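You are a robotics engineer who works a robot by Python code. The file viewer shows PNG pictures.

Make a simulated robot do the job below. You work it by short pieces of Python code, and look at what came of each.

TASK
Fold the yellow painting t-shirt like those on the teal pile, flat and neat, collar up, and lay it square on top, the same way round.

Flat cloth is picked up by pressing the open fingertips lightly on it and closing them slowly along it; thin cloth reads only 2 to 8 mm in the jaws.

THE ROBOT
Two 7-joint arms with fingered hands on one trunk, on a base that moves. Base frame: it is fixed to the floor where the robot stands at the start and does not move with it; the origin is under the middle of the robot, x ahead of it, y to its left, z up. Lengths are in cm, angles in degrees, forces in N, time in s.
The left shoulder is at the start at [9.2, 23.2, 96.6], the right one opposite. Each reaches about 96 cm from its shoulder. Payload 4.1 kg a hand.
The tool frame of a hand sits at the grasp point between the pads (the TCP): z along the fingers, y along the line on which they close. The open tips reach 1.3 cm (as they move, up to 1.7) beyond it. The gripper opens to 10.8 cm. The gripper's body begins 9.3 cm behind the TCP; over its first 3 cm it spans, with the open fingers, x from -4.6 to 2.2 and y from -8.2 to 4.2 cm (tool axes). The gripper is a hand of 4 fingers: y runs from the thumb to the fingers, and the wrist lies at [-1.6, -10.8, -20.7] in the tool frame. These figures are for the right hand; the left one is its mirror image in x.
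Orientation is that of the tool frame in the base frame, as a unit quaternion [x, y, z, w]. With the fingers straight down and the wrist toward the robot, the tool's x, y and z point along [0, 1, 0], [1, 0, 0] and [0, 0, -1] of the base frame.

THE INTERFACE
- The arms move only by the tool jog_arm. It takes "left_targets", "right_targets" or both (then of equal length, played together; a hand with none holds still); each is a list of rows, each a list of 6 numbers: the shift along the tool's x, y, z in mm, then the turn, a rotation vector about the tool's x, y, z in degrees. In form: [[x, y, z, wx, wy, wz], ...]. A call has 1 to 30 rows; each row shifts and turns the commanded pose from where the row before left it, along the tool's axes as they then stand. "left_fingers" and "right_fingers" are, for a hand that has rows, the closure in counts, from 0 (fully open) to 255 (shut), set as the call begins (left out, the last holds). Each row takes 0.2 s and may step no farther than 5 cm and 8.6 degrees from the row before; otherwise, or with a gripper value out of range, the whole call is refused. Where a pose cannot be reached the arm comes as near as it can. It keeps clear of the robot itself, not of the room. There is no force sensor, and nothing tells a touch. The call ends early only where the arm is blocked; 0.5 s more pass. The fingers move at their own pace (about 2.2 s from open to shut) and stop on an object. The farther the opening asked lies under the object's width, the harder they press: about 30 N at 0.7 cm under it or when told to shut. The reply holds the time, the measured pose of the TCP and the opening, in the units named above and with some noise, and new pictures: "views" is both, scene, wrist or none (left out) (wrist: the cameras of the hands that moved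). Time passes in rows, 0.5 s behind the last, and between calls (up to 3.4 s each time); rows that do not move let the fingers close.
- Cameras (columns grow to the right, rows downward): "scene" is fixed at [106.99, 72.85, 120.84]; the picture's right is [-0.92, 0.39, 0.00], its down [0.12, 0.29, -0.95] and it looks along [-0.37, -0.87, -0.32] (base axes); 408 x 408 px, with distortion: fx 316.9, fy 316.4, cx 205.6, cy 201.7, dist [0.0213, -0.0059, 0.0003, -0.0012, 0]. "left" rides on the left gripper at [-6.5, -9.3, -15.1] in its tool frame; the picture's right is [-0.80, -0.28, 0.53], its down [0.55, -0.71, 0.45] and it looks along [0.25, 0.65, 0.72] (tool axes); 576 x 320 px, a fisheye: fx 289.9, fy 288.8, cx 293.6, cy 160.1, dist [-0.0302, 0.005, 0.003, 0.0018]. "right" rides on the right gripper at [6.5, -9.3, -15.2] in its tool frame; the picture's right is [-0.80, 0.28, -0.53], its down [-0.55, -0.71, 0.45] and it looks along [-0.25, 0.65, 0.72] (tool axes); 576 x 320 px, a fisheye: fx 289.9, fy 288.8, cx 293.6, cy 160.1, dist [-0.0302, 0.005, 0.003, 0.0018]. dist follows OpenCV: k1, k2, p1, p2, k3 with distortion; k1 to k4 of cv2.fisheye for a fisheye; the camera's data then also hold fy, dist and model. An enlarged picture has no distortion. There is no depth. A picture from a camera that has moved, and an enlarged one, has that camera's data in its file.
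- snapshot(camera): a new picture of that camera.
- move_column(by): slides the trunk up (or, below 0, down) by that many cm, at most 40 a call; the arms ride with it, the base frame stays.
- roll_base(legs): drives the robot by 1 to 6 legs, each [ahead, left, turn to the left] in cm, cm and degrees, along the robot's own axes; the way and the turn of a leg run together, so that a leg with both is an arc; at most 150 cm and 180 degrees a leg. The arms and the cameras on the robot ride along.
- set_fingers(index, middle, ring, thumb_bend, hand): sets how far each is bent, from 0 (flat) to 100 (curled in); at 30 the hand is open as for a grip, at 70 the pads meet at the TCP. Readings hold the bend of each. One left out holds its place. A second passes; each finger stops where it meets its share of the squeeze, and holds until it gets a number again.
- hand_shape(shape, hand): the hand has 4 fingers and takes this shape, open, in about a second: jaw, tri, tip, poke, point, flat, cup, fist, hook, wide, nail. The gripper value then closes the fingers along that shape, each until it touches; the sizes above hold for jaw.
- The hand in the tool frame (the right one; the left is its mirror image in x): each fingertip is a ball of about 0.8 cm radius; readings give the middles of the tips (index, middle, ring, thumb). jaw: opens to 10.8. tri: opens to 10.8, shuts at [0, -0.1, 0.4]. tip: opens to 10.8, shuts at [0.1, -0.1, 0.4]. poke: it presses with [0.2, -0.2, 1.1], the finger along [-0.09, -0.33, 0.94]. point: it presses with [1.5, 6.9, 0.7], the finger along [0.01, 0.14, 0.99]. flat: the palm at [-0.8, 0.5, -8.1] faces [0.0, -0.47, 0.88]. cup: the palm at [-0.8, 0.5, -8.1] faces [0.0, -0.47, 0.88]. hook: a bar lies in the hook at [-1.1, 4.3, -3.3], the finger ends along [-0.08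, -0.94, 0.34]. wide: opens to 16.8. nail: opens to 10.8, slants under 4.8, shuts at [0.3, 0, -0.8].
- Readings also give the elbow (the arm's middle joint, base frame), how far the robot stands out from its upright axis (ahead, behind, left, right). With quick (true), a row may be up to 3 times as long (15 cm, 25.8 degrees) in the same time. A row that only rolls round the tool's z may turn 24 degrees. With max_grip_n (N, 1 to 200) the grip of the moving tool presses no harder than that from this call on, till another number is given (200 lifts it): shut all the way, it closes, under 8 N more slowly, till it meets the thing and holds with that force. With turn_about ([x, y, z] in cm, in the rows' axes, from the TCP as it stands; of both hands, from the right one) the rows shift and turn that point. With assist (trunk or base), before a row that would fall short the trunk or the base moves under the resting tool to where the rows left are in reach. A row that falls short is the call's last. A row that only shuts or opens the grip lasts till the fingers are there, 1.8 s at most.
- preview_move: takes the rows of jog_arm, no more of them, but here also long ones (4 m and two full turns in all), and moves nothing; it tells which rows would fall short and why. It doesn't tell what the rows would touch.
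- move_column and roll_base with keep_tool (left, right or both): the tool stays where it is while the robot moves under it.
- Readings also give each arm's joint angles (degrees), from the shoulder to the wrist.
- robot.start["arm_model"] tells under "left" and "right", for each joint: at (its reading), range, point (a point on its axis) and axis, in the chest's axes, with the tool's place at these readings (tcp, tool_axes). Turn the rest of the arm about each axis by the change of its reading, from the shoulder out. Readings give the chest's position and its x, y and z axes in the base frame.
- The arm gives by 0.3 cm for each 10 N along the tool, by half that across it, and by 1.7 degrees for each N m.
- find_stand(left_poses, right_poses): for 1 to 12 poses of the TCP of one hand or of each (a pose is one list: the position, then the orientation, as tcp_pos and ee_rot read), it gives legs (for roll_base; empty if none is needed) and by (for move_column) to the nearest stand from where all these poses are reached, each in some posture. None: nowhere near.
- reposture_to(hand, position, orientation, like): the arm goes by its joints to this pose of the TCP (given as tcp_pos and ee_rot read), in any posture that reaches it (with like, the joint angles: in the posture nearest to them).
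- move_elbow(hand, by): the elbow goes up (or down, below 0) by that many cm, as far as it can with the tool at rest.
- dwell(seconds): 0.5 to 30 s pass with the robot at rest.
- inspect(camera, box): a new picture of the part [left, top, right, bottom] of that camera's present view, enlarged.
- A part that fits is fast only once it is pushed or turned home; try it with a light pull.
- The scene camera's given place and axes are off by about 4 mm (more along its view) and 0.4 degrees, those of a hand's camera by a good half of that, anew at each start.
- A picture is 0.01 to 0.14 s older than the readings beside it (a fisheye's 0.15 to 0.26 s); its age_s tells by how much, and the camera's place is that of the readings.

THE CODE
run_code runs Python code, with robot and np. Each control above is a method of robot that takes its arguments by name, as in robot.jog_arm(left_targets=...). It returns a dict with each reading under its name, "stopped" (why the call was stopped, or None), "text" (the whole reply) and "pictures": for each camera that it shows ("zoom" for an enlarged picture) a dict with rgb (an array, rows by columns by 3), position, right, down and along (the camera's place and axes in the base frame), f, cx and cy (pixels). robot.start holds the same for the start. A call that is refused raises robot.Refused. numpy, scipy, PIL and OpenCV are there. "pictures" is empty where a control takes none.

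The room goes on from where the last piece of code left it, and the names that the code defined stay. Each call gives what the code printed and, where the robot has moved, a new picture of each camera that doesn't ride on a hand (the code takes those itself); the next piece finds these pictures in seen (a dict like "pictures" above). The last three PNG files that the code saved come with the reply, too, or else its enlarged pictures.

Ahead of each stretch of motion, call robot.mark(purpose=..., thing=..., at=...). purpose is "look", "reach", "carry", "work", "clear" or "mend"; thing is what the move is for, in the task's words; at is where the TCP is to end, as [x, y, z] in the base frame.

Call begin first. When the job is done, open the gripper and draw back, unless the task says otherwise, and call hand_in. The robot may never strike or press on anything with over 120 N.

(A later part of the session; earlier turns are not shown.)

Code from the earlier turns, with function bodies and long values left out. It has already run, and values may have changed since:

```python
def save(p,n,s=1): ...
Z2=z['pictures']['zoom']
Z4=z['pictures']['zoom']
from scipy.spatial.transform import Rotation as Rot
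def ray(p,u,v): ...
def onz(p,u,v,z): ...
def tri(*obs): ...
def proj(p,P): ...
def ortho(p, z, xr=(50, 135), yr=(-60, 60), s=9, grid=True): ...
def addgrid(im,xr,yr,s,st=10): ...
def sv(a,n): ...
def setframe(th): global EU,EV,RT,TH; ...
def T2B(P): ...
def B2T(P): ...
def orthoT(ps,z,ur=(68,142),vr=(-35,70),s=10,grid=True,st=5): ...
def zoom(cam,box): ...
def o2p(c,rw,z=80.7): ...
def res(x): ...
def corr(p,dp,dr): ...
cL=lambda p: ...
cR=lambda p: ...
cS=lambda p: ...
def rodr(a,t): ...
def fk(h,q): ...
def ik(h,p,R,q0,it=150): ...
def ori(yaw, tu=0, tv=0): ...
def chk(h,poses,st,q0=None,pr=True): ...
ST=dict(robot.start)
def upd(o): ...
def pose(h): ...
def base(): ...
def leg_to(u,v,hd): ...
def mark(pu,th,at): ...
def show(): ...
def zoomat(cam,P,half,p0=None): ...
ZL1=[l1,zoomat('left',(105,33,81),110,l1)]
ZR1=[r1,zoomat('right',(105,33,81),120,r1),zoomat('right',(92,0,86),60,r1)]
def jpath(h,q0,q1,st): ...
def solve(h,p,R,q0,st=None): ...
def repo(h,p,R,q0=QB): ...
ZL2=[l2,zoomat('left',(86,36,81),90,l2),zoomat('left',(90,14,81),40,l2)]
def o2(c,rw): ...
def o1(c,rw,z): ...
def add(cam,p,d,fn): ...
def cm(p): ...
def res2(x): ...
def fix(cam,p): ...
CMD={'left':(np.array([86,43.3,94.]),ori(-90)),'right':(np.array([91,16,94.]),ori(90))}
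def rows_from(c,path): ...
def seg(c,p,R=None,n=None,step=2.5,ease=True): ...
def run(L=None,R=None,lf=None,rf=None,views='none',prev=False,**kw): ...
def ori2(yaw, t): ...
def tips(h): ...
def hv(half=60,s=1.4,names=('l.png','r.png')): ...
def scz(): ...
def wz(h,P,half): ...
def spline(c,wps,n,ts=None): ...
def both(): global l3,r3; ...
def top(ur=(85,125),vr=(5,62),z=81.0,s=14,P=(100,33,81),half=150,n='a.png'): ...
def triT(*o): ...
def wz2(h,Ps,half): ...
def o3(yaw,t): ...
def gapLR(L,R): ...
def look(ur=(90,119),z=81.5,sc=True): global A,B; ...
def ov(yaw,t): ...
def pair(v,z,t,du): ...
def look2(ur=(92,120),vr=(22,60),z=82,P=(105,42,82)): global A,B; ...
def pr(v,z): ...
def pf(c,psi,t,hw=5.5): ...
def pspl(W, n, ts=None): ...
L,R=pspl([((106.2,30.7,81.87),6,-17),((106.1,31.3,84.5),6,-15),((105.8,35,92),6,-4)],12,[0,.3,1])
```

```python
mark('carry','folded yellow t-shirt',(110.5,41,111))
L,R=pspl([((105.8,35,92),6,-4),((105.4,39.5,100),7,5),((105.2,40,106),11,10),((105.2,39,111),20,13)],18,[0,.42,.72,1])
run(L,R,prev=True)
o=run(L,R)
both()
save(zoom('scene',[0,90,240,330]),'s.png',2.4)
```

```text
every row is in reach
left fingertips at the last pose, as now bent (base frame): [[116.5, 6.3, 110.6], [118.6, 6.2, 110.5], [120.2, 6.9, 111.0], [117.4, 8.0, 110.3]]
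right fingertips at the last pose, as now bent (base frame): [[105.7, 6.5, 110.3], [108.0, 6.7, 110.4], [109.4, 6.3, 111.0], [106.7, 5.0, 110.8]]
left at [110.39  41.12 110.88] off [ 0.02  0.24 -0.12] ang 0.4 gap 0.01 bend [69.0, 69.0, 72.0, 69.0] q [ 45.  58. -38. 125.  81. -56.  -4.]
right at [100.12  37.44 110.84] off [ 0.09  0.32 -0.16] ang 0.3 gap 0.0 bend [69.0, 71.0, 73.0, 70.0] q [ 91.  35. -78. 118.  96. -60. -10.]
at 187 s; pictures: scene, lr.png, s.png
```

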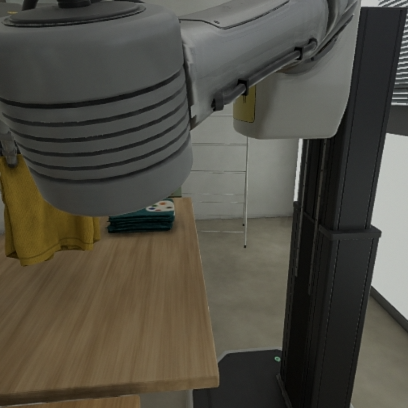

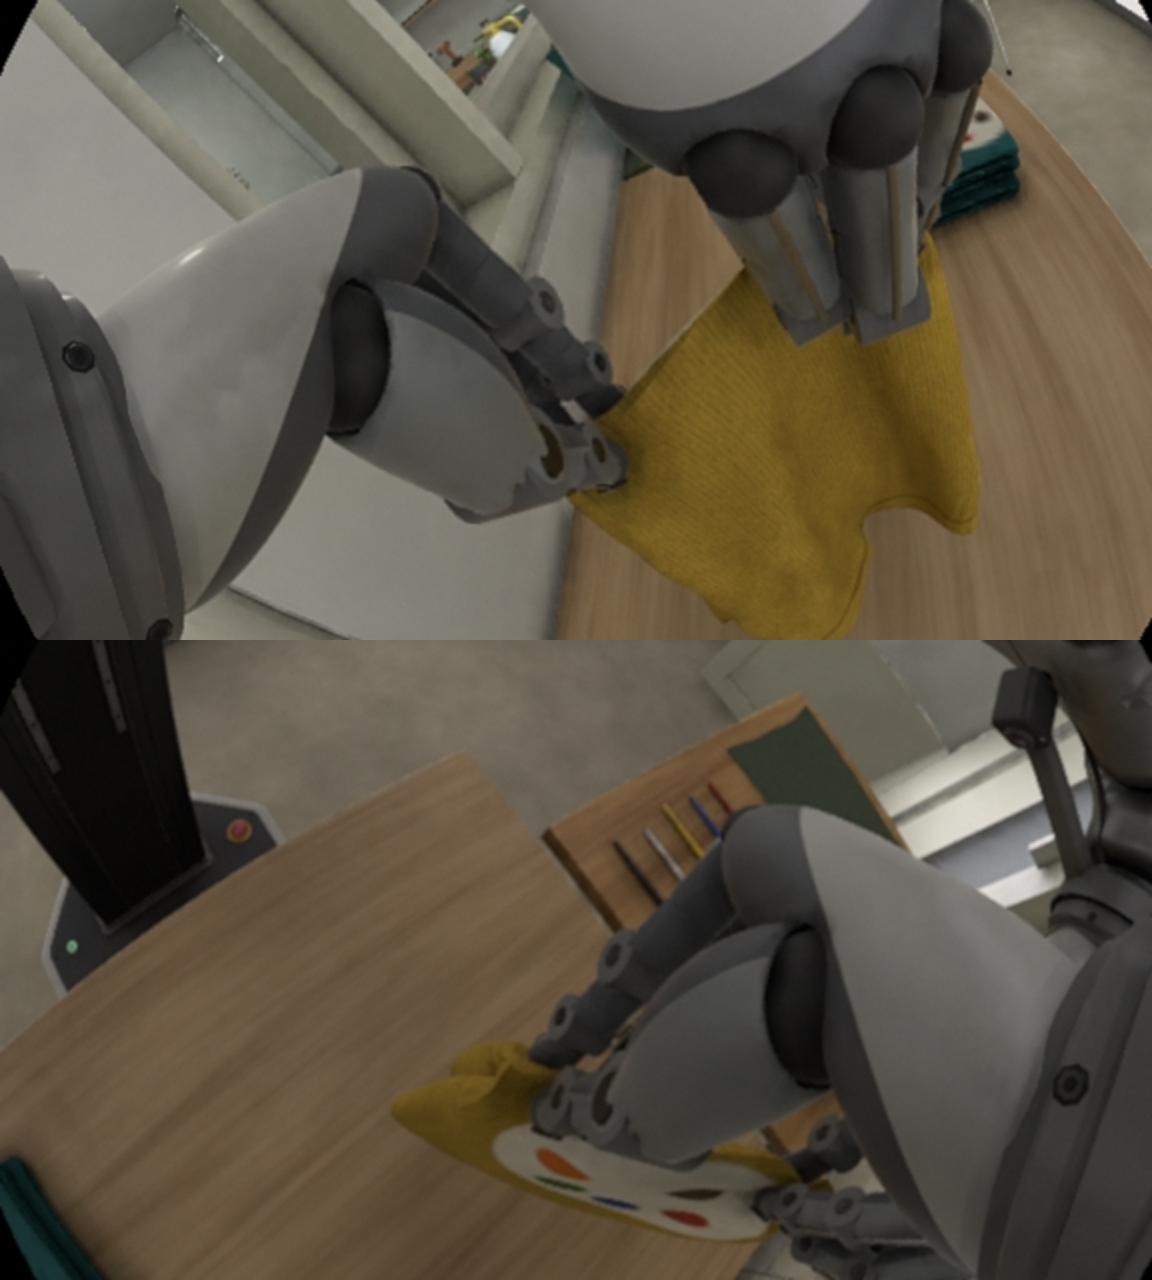

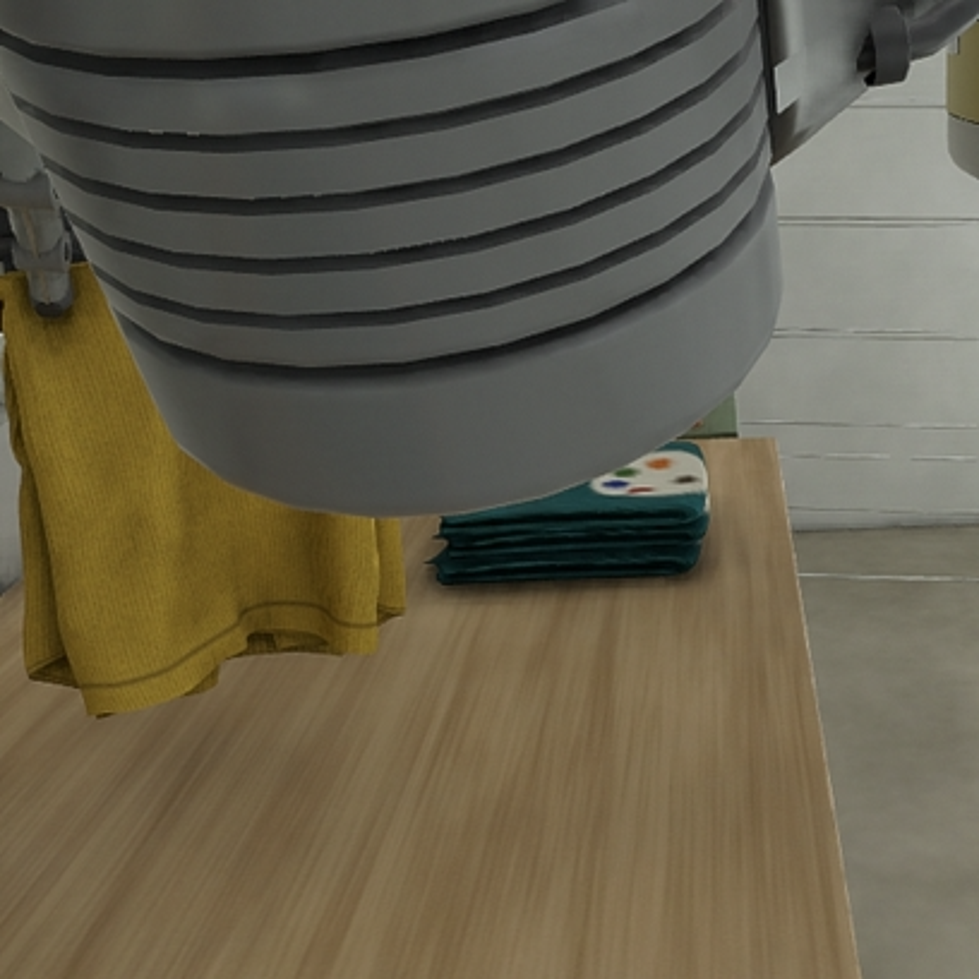

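```python
mark('carry','folded yellow t-shirt, to the teal pile',(92,13,111))
o=upd(robot.roll_base(legs=[leg_to(35.5,1,0)]));show()
for h in CMD: CMD[h]=pose(h)
c0=(CMD['left'][0]+CMD['right'][0])/2;d=CMD['left'][0]-CMD['right'][0];print(c0,np.linalg.norm(d),np.degrees(np.arctan2(d[1],d[0])))
both()
save(zoom('scene',[60,90,230,260]),'s.png',2.4)
```

```text
base [ 34.6   1.1  -0.7 132.4]
left [ 91.95  12.45 111.01] z [ 0.07 -0.21 -0.97] y [ 0.32 -0.92  0.22] gap 0.01 [44.5, 57.9, -38.4, 125.2, 81.4, -56.2, -4.6]
right [ 81.64   8.62 110.88] z [ 0.08 -0.22 -0.97] y [-0.33  0.92 -0.23] gap 0.0 [90.6, 34.5, -78.5, 118.0, 96.3, -59.7, -10.0]
[ 86.79200048  10.53589358 110.945     ] 10.999404529337019 20.335870287525363
at 191 s; pictures: scene, lr.png, s.png
```

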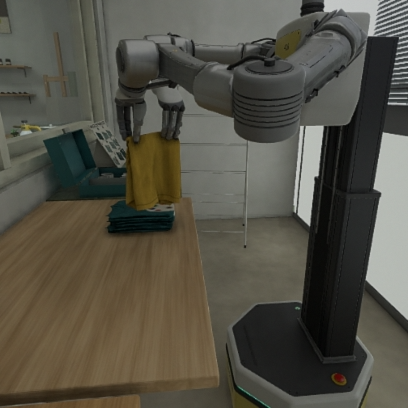

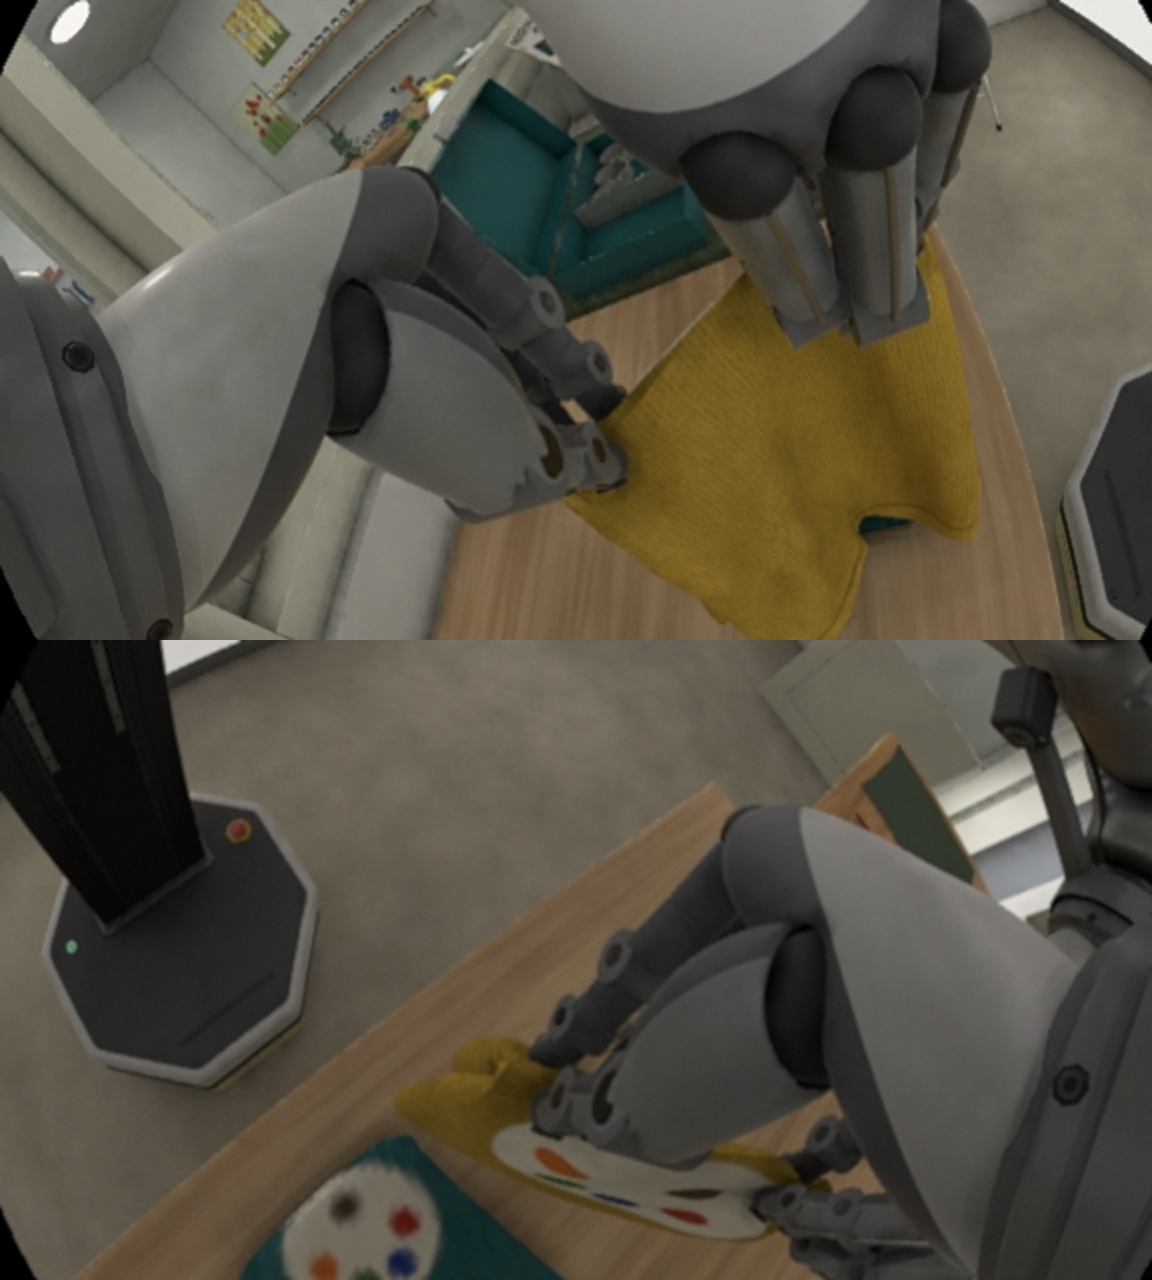

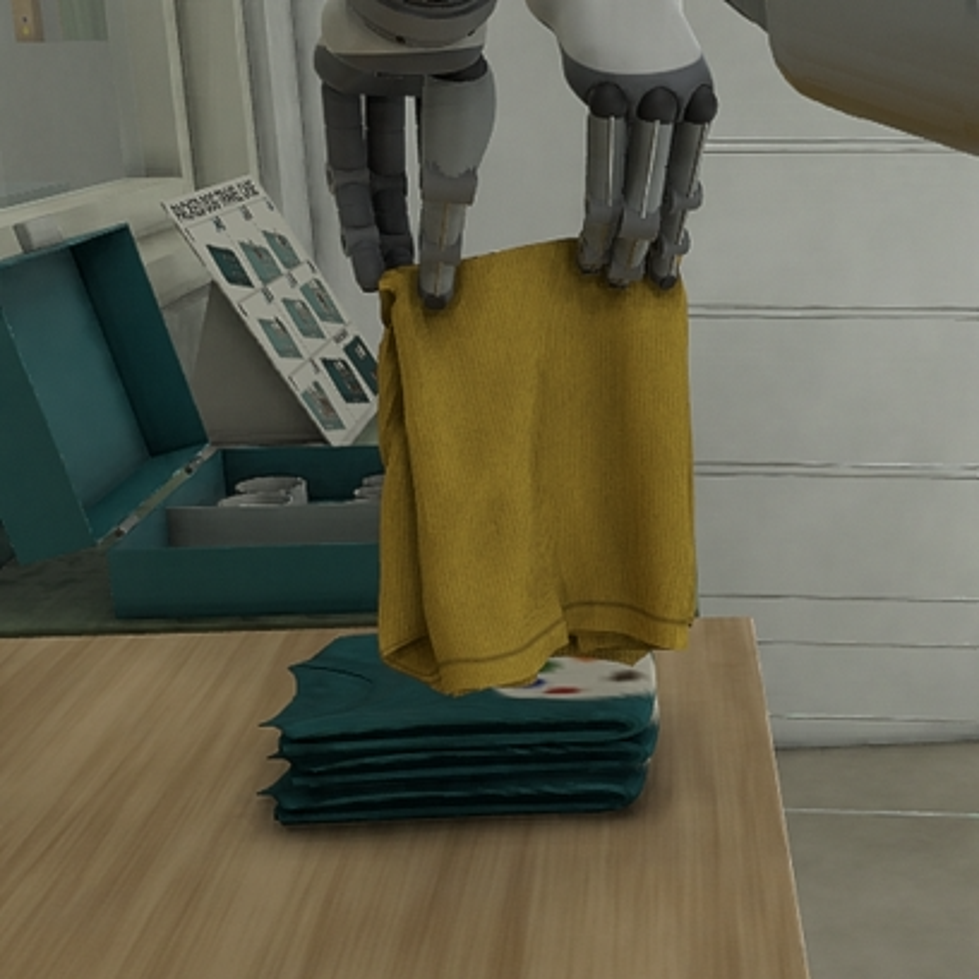

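```python
pr_=wz('right',(90,-1,86),70)
ims=[orthoT([fix('left',Z4)],86,(76,110),(-16,14),14),orthoT([fix('right',ZR1[2])],86,(76,110),(-16,14),14),orthoT([fix('scene',Z2)],86,(76,110),(-16,14),14)]
ims2=[orthoT([fix('left',p) for p in ZL1],86,(76,110),(-16,14),14),orthoT(pr_,86,(76,110),(-16,14),14),orthoT([fix('left',p) for p in ZL2[:1]],86,(76,110),(-16,14),14)]
sv(np.vstack([np.hstack(ims),np.hstack(ims2)]),'a.png')
```

```text
at 191 s; pictures: a.png
```

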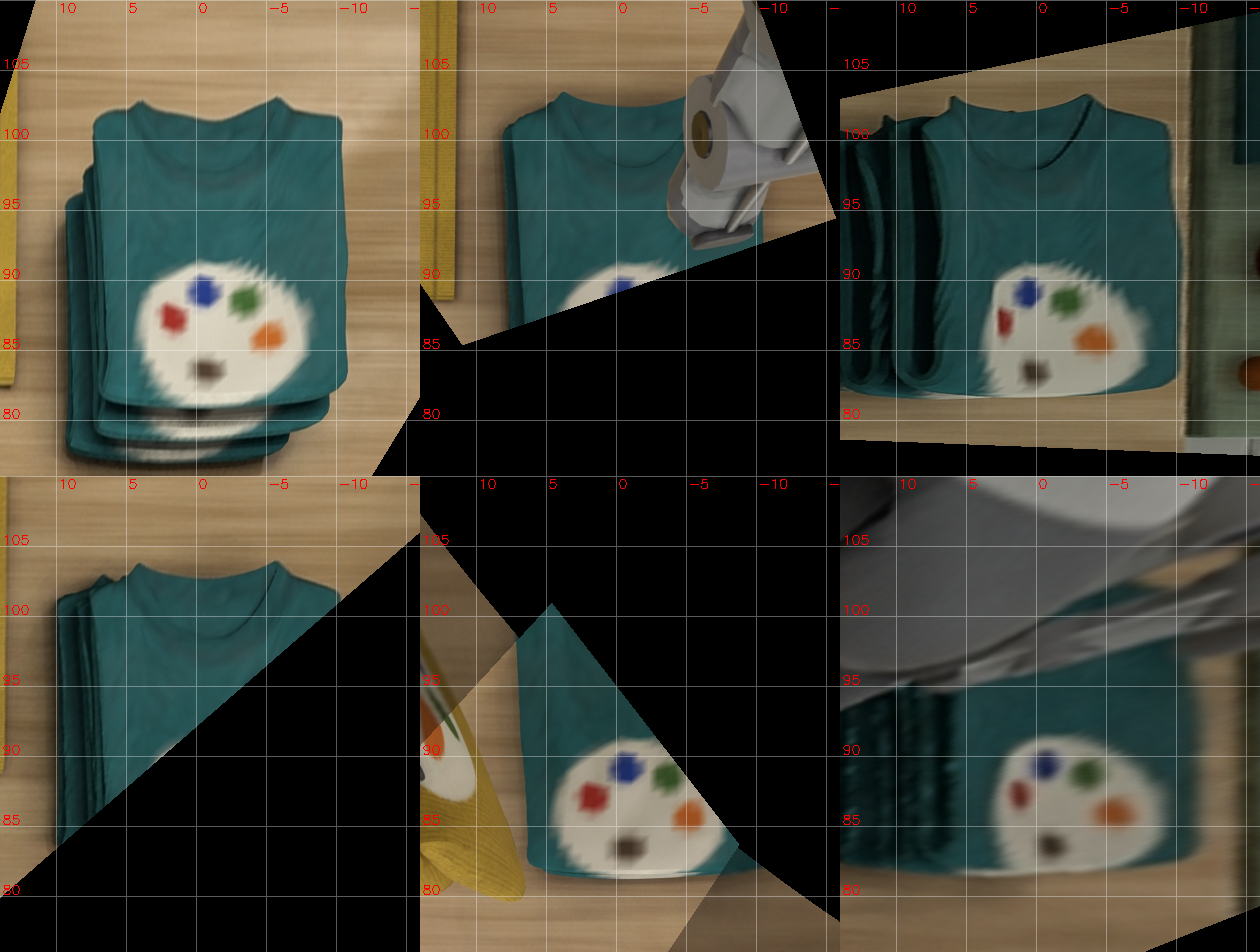

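```python
mark('carry','folded yellow t-shirt, to the teal pile',(110,4.3,106.5))
L,R=pspl([(c0,20,13),((97,5,111.5),52,20),((107,0,111),84,28),((110,-1.1,109.5),92,31),((110,-1.1,106.5),93,32)],28,[0,.33,.68,.86,1])
run(L,R,prev=True)
```

```text
every row is in reach
left fingertips at the last pose, as now bent (base frame): [[106.4, -29.1, 106.3], [107.0, -27.1, 106.3], [106.7, -25.4, 106.6], [105.2, -27.8, 105.5]]
right fingertips at the last pose, as now bent (base frame): [[103.2, -39.4, 105.9], [103.6, -37.1, 106.0], [104.2, -35.8, 106.9], [104.6, -38.8, 106.9]]
at 191 s; pictures: scene
```

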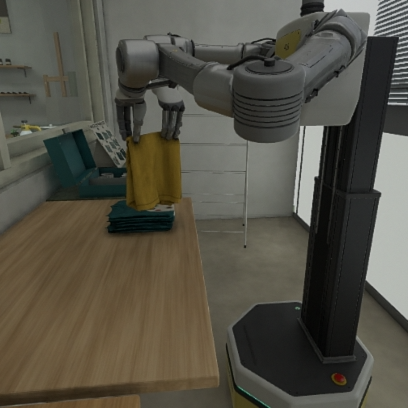

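```python
o=run(L,R)
print('elbows',B2T(ST['right_elbow']).round(),B2T(ST['left_elbow']).round())
both()
save(zoom('scene',[50,110,200,260]),'s.png',2.4)
```

```text
left at [109.56   4.19 106.41] off [-0.15 -0.21 -0.09] ang 0.2 gap 0.01 bend [69.0, 70.0, 72.0, 70.0] q [ 43.  18. -50.  96. -18. -75.  68.]
right at [110.15  -6.67 106.33] off [-0.14 -0.07 -0.17] ang 0.2 gap 0.0 bend [69.0, 71.0, 73.0, 70.0] q [  86.   28.  -78.   70.   95.  -87. -126.]
elbows [ 82. -27. 131.] [ 71.  31. 105.]
at 199 s; pictures: scene, lr.png, s.png
```

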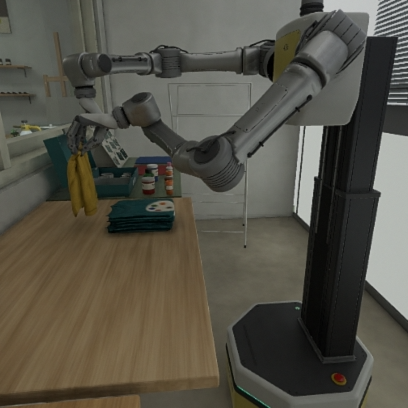

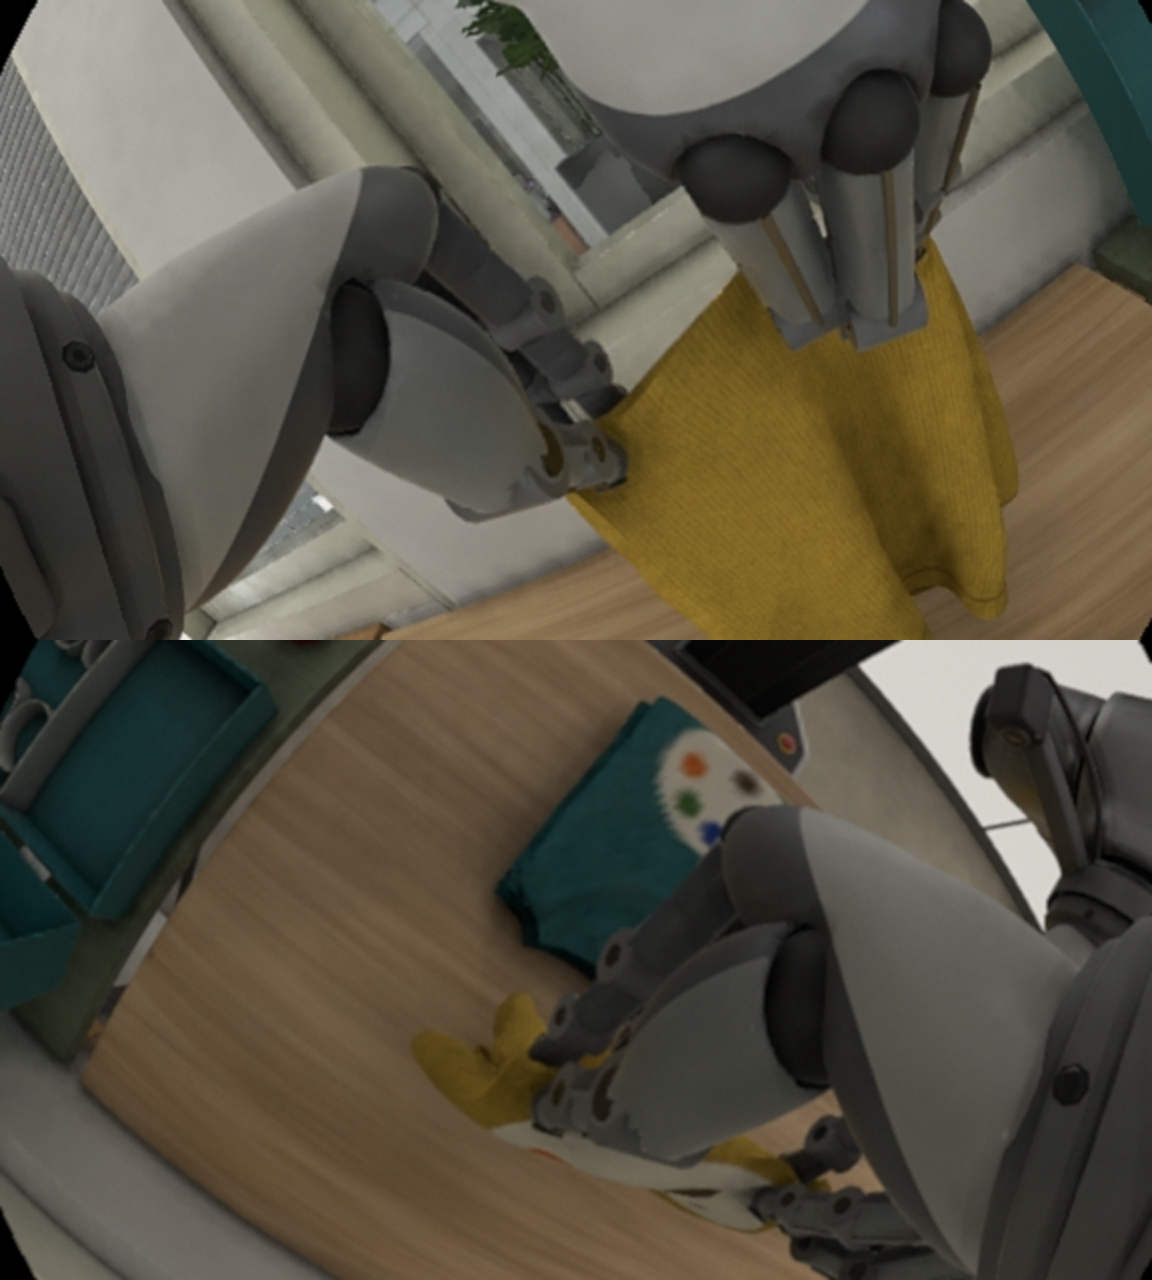

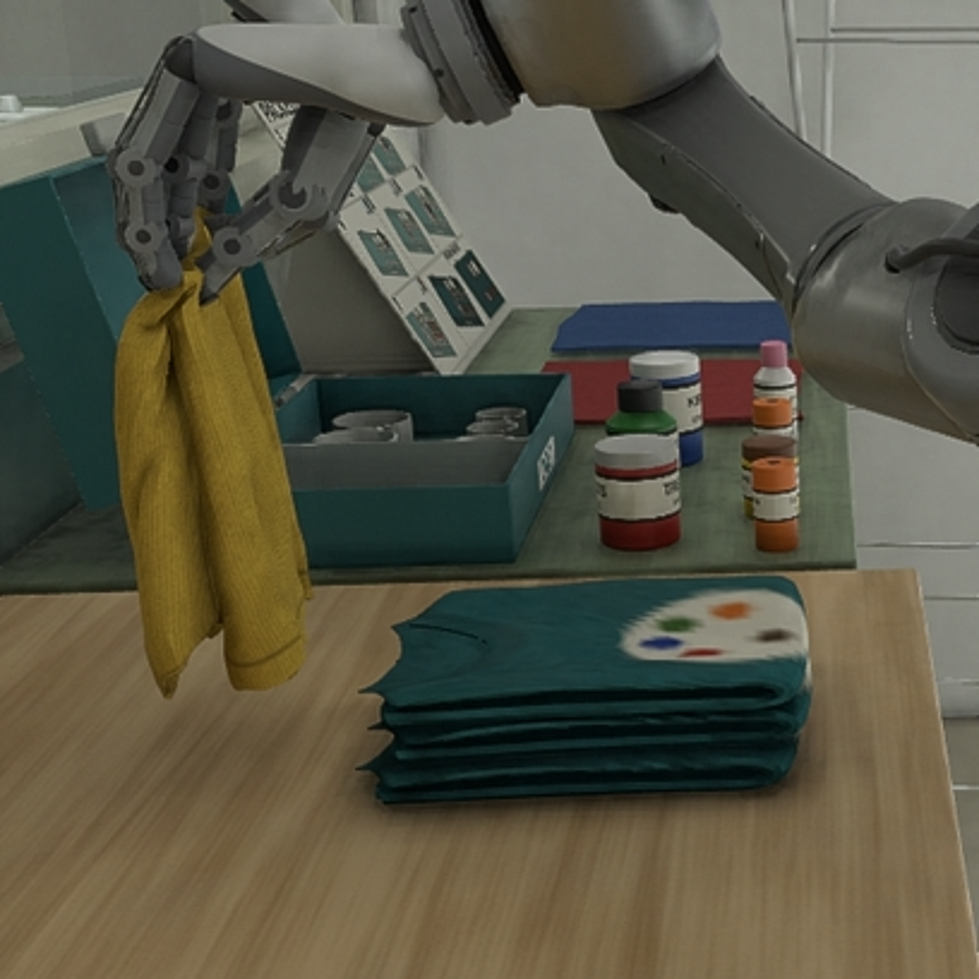

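```python
mark('carry','folded yellow t-shirt, lay it on the teal pile',(91.5,3.9,96))
L,R=pspl([((110,-1.1,106.5),93,32),((107.8,-1.1,103.8),93,33),((100,-1.3,102.3),93,38),((92,-1.5,96.3),93,46)],24,[0,.18,.57,1])
run(L,R,prev=True)
o=run(L,R)
print('elbows',B2T(ST['right_elbow']).round(),B2T(ST['left_elbow']).round())
both()
save(zoom('scene',[70,130,200,260]),'s.png',2.4)
```

```text
every row is in reach
left fingertips at the last pose, as now bent (base frame): [[89.1, -24.3, 96.3], [89.7, -22.3, 96.3], [89.4, -20.5, 96.4], [88.1, -23.0, 95.1]]
right fingertips at the last pose, as now bent (base frame): [[86.0, -34.6, 95.7], [86.5, -32.3, 95.8], [86.8, -30.9, 96.6], [87.2, -33.9, 96.9]]
left at [91.54  3.97 96.28] off [-0.17 -0.03 -0.02] ang 0.2 gap 0.01 bend [68.0, 69.0, 72.0, 70.0] q [ 21.  22. -68. 105. -56. -77.  87.]
right at [92.14 -6.98 96.24] off [-0.15  0.02 -0.06] ang 0.4 gap 0.0 bend [69.0, 71.0, 73.0, 70.0] q [ 72.  42. -90. 121.  61. -76. -85.]
elbows [ 78. -38. 125.] [57. 35. 97.]
at 205 s; pictures: scene, lr.png, s.png
```

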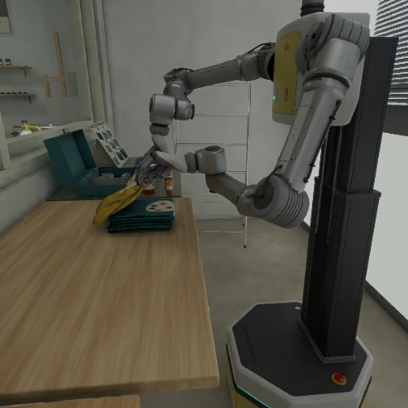

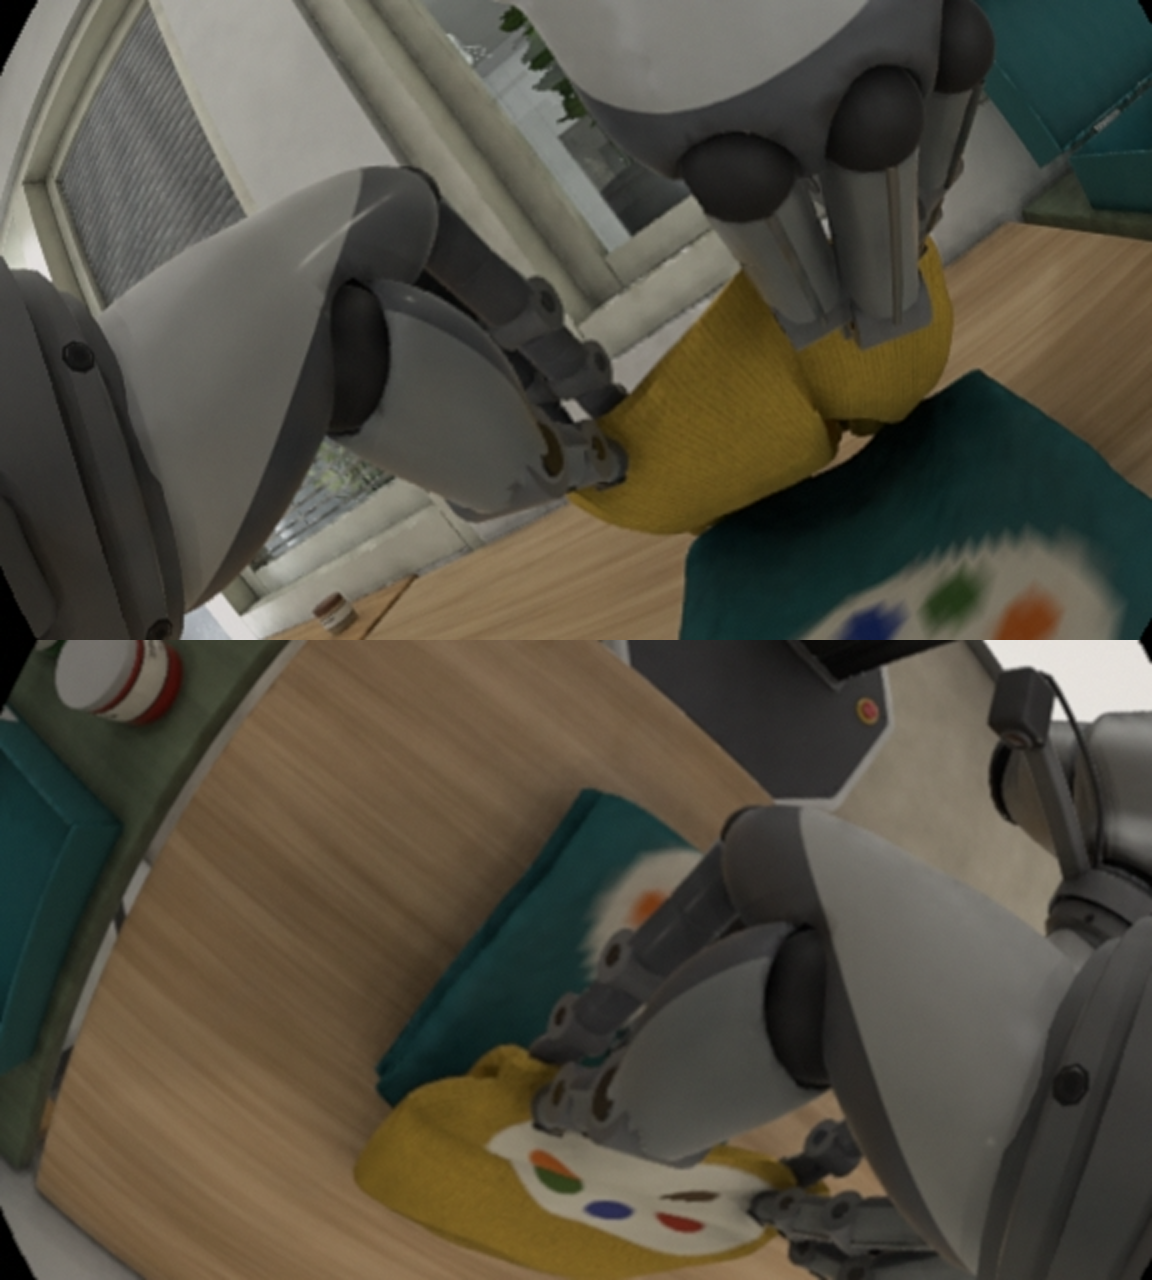

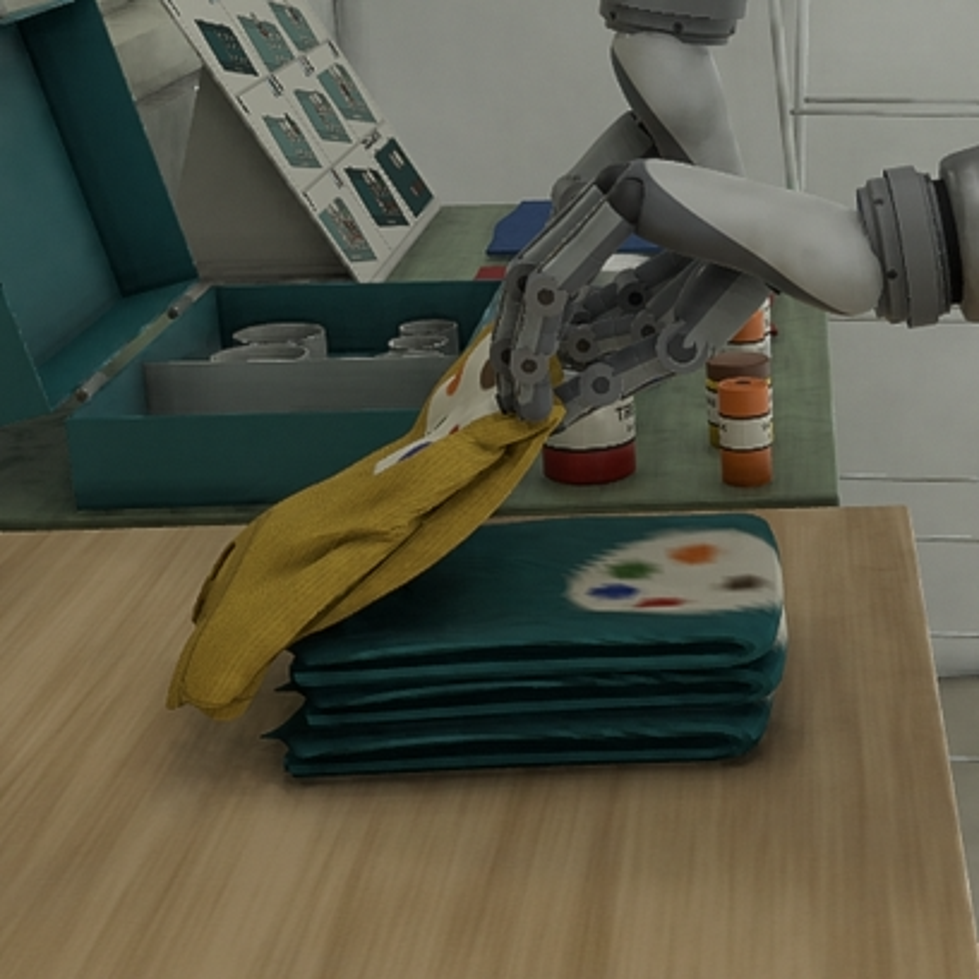

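```python
mark('carry','folded yellow t-shirt, lay it on the teal pile',(82.9,3.8,89.4))
L,R=pspl([((92,-1.5,96.3),93,46),((87,-1.7,92),93,51),((83.2,-1.8,89.4),93,55)],15)
w=Rot.from_euler('z',93,degrees=True).as_matrix()[:,0]
L=[(p+w*.18*(i+1)/15,Q) for i,(p,Q) in enumerate(L)];R=[(p-w*.18*(i+1)/15,Q) for i,(p,Q) in enumerate(R)]
run(L,R,prev=True)
o=run(L,R)
print('elbows',B2T(ST['right_elbow']).round(),B2T(ST['left_elbow']).round());print(tips('left'));print(tips('right'))
both()
save(zoom('scene',[95,160,195,260]),'s.png',2.4)
sv(np.hstack([orthoT(wz('right',(88,-2,88),110),87.5,(76,110),(-16,14),20),orthoT([fix('scene',zoom('scene',[95,160,195,260]))],87.5,(76,110),(-16,14),20)]),'a.png')
```

```text
every row is in reach
left fingertips at the last pose, as now bent (base frame): [[80.7, -21.8, 89.6], [81.2, -19.8, 89.5], [80.9, -18.0, 89.5], [79.9, -20.6, 88.3]]
right fingertips at the last pose, as now bent (base frame): [[77.5, -32.5, 88.8], [78.0, -30.2, 88.9], [78.3, -28.8, 89.8], [78.5, -31.8, 90.1]]
left at [82.58  3.77 89.38] off [-0.33 -0.1  -0.02] ang 0.3 gap 0.01 bend [68.0, 69.0, 72.0, 70.0] q [ 13.  23. -77.  96. -77. -81. 104.]
right at [83.37 -7.43 89.33] off [-0.13  0.04 -0.07] ang 0.4 gap 0.0 bend [70.0, 71.0, 73.0, 70.0] q [  60.   39. -100.  129.   31.  -81.  -70.]
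elbows [ 75. -40. 117.] [52. 36. 95.]
[[83.36  2.74 89.6 ]
 [83.29  4.86 89.46]
 [82.43  6.51 89.43]
 [82.32  3.61 88.24]]
[[83.64 -8.33 88.76]
 [83.4  -6.02 88.87]
 [83.17 -4.6  89.75]
 [84.3  -7.36 90.09]]
at 209 s; pictures: scene, lr.png, s.png, a.png
```

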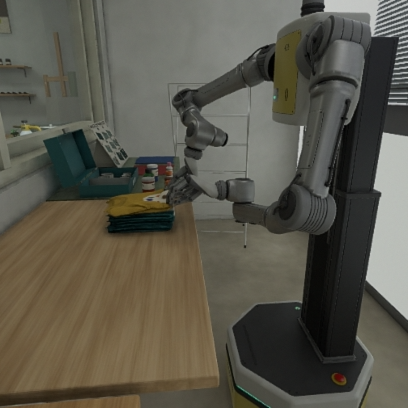

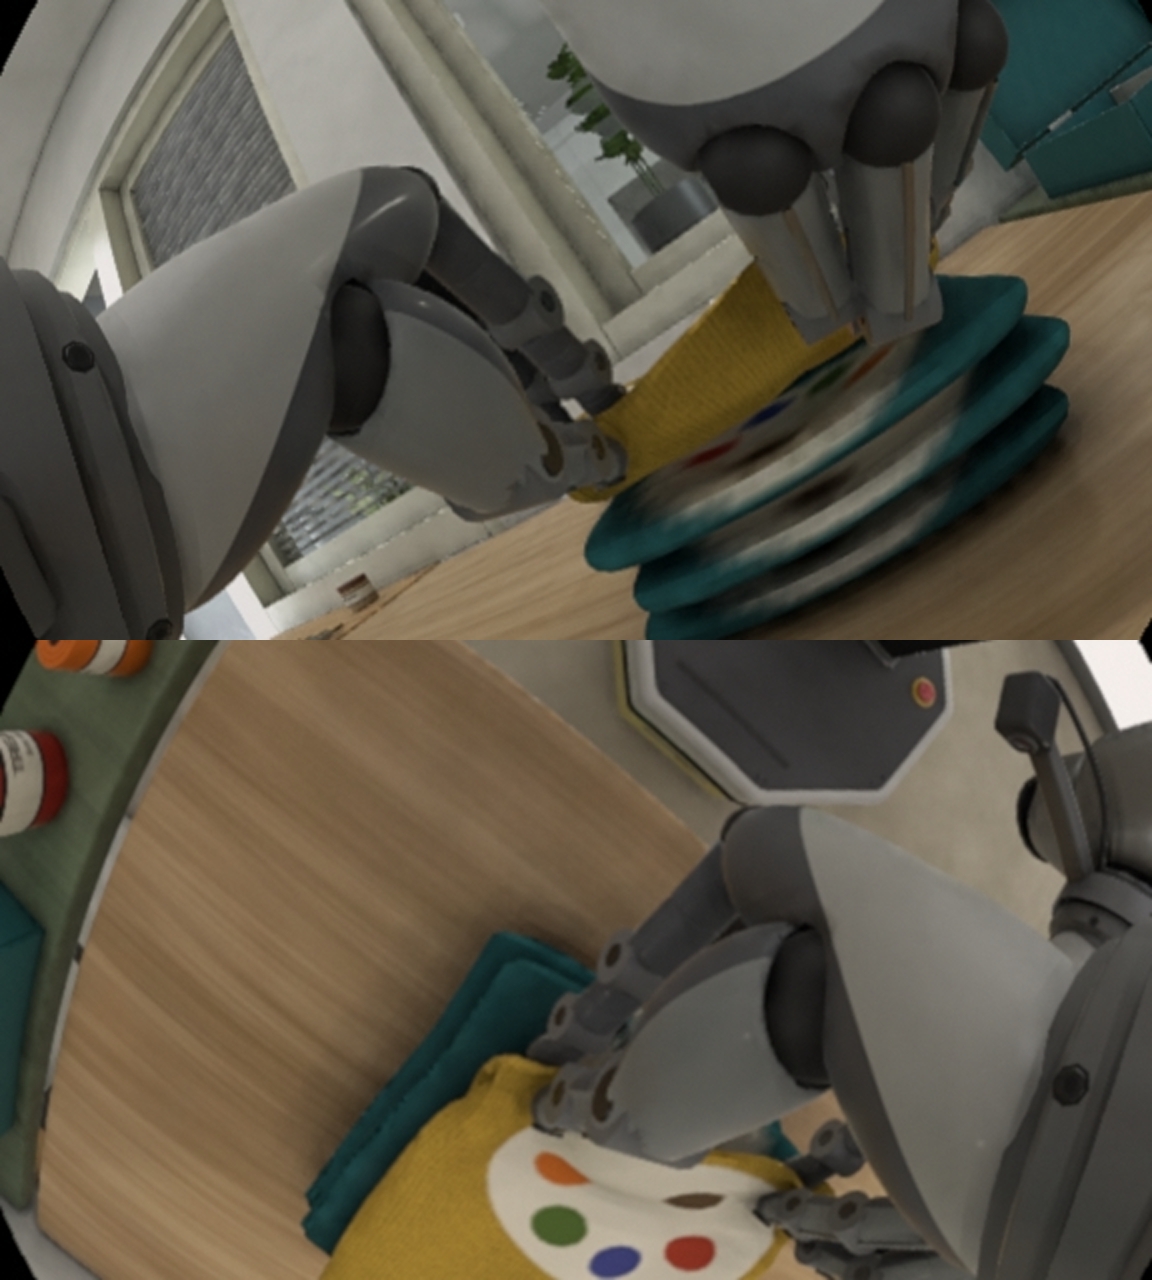

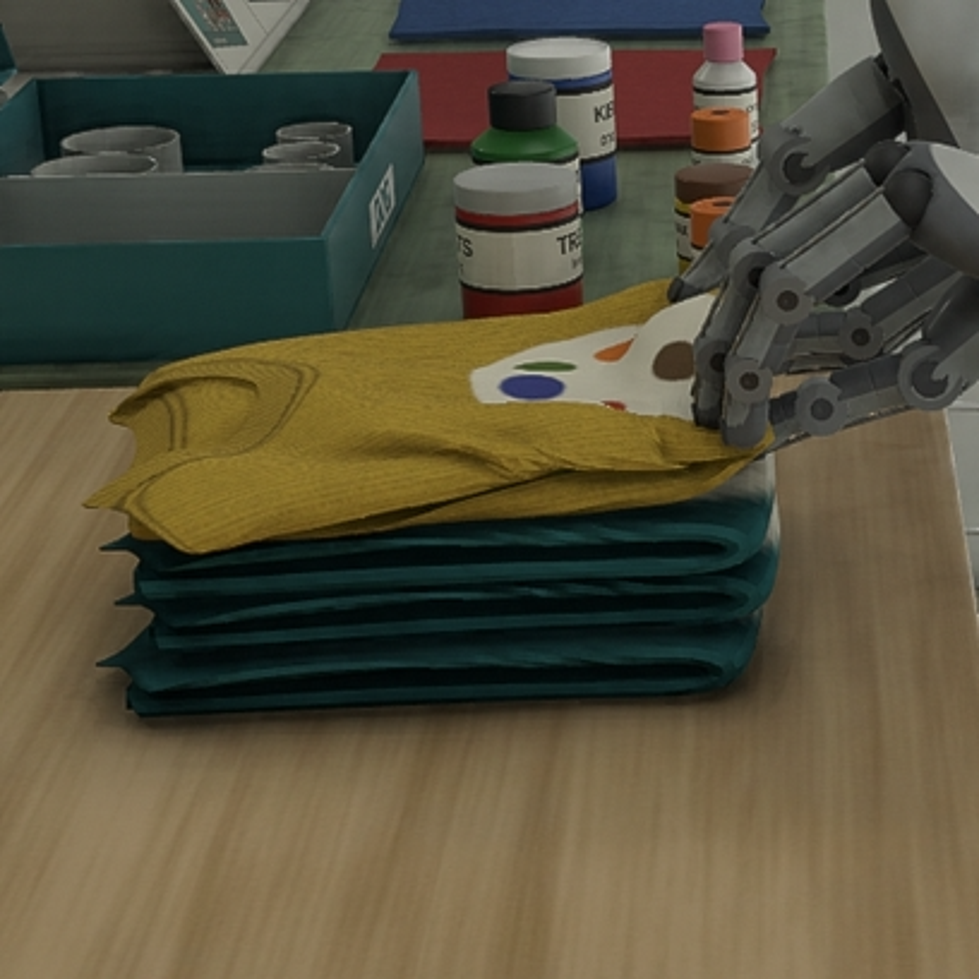

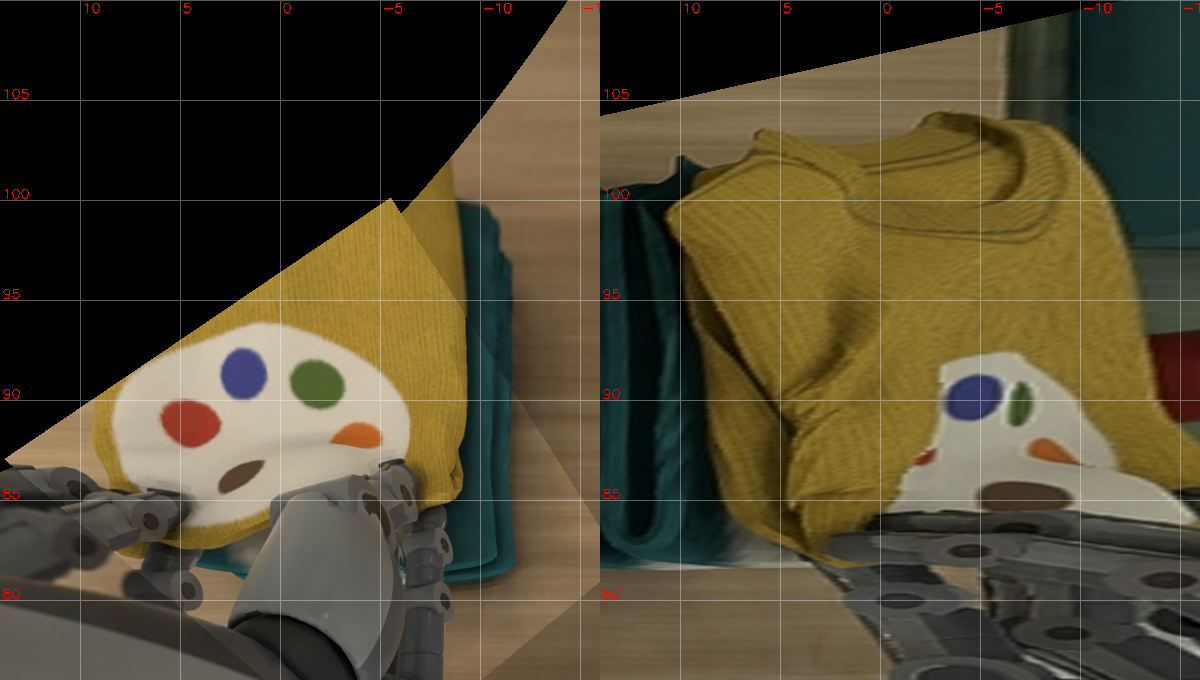

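```python
d=np.array([-.45,-.5,-.6])
o=run(seg(CMD['left'],CMD['left'][0]+d+[.15,0,0],n=3),seg(CMD['right'],CMD['right'][0]+d,n=3))
mark('clear','folded yellow t-shirt on the teal pile',(76.5,4,94))
def away(c,sv_):
    p,Q=c;return spline(c,[(p+[-.6,0,.15],Q),(p+[-3,0,.5],Q),(p+[-6,sv_,5],Q)],12,[0,.25,.6,1])
L=away(CMD['left'],1);R=away(CMD['right'],-1)
run(L,R,prev=True)
o=run(L,R,lf=175,rf=175)
both()
save(zoom('scene',[95,160,195,260]),'s.png',2.4)
sv(np.hstack([orthoT(wz('right',(90,-2,88),110),87.5,(76,110),(-16,14),20),orthoT([fix('scene',zoom('scene',[95,160,195,260]))],87.5,(76,110),(-16,14),20)]),'a.png')
```

```text
left at [82.41  3.29 88.87] off [-0.19 -0.08  0.07] ang 0.3 gap 0.01 bend [68.0, 69.0, 72.0, 70.0] q [ 13.  22. -77.  94. -77. -81. 105.]
right at [82.94 -7.95 88.73] off [-0.11  0.02 -0.07] ang 0.4 gap 0.0 bend [70.0, 71.0, 73.0, 70.0] q [  59.   40. -101.  129.   30.  -81.  -70.]
every row is in reach
left fingertips at the last pose, as now bent (base frame): [[74.8, -19.5, 94.0], [75.4, -17.5, 93.9], [75.0, -15.7, 93.9], [73.9, -18.3, 92.7]]
right fingertips at the last pose, as now bent (base frame): [[70.9, -32.0, 93.2], [71.4, -29.8, 93.3], [71.6, -28.4, 94.1], [71.9, -31.4, 94.5]]
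left at [76.29  4.17 93.77] off [-0.32 -0.21 -0.03] ang 0.3 gap 3.53 bend [57.0, 58.0, 57.0, 57.0] q [  8.  24. -80. 107. -80. -85.  96.]
right at [76.79 -9.15 93.76] off [-0.26 -0.18 -0.04] ang 0.3 gap 3.56 bend [57.0, 58.0, 57.0, 57.0] q [  34.   36.  -78.  142.   23. -106.  -87.]
at 214 s; pictures: scene, lr.png, s.png, a.png
```

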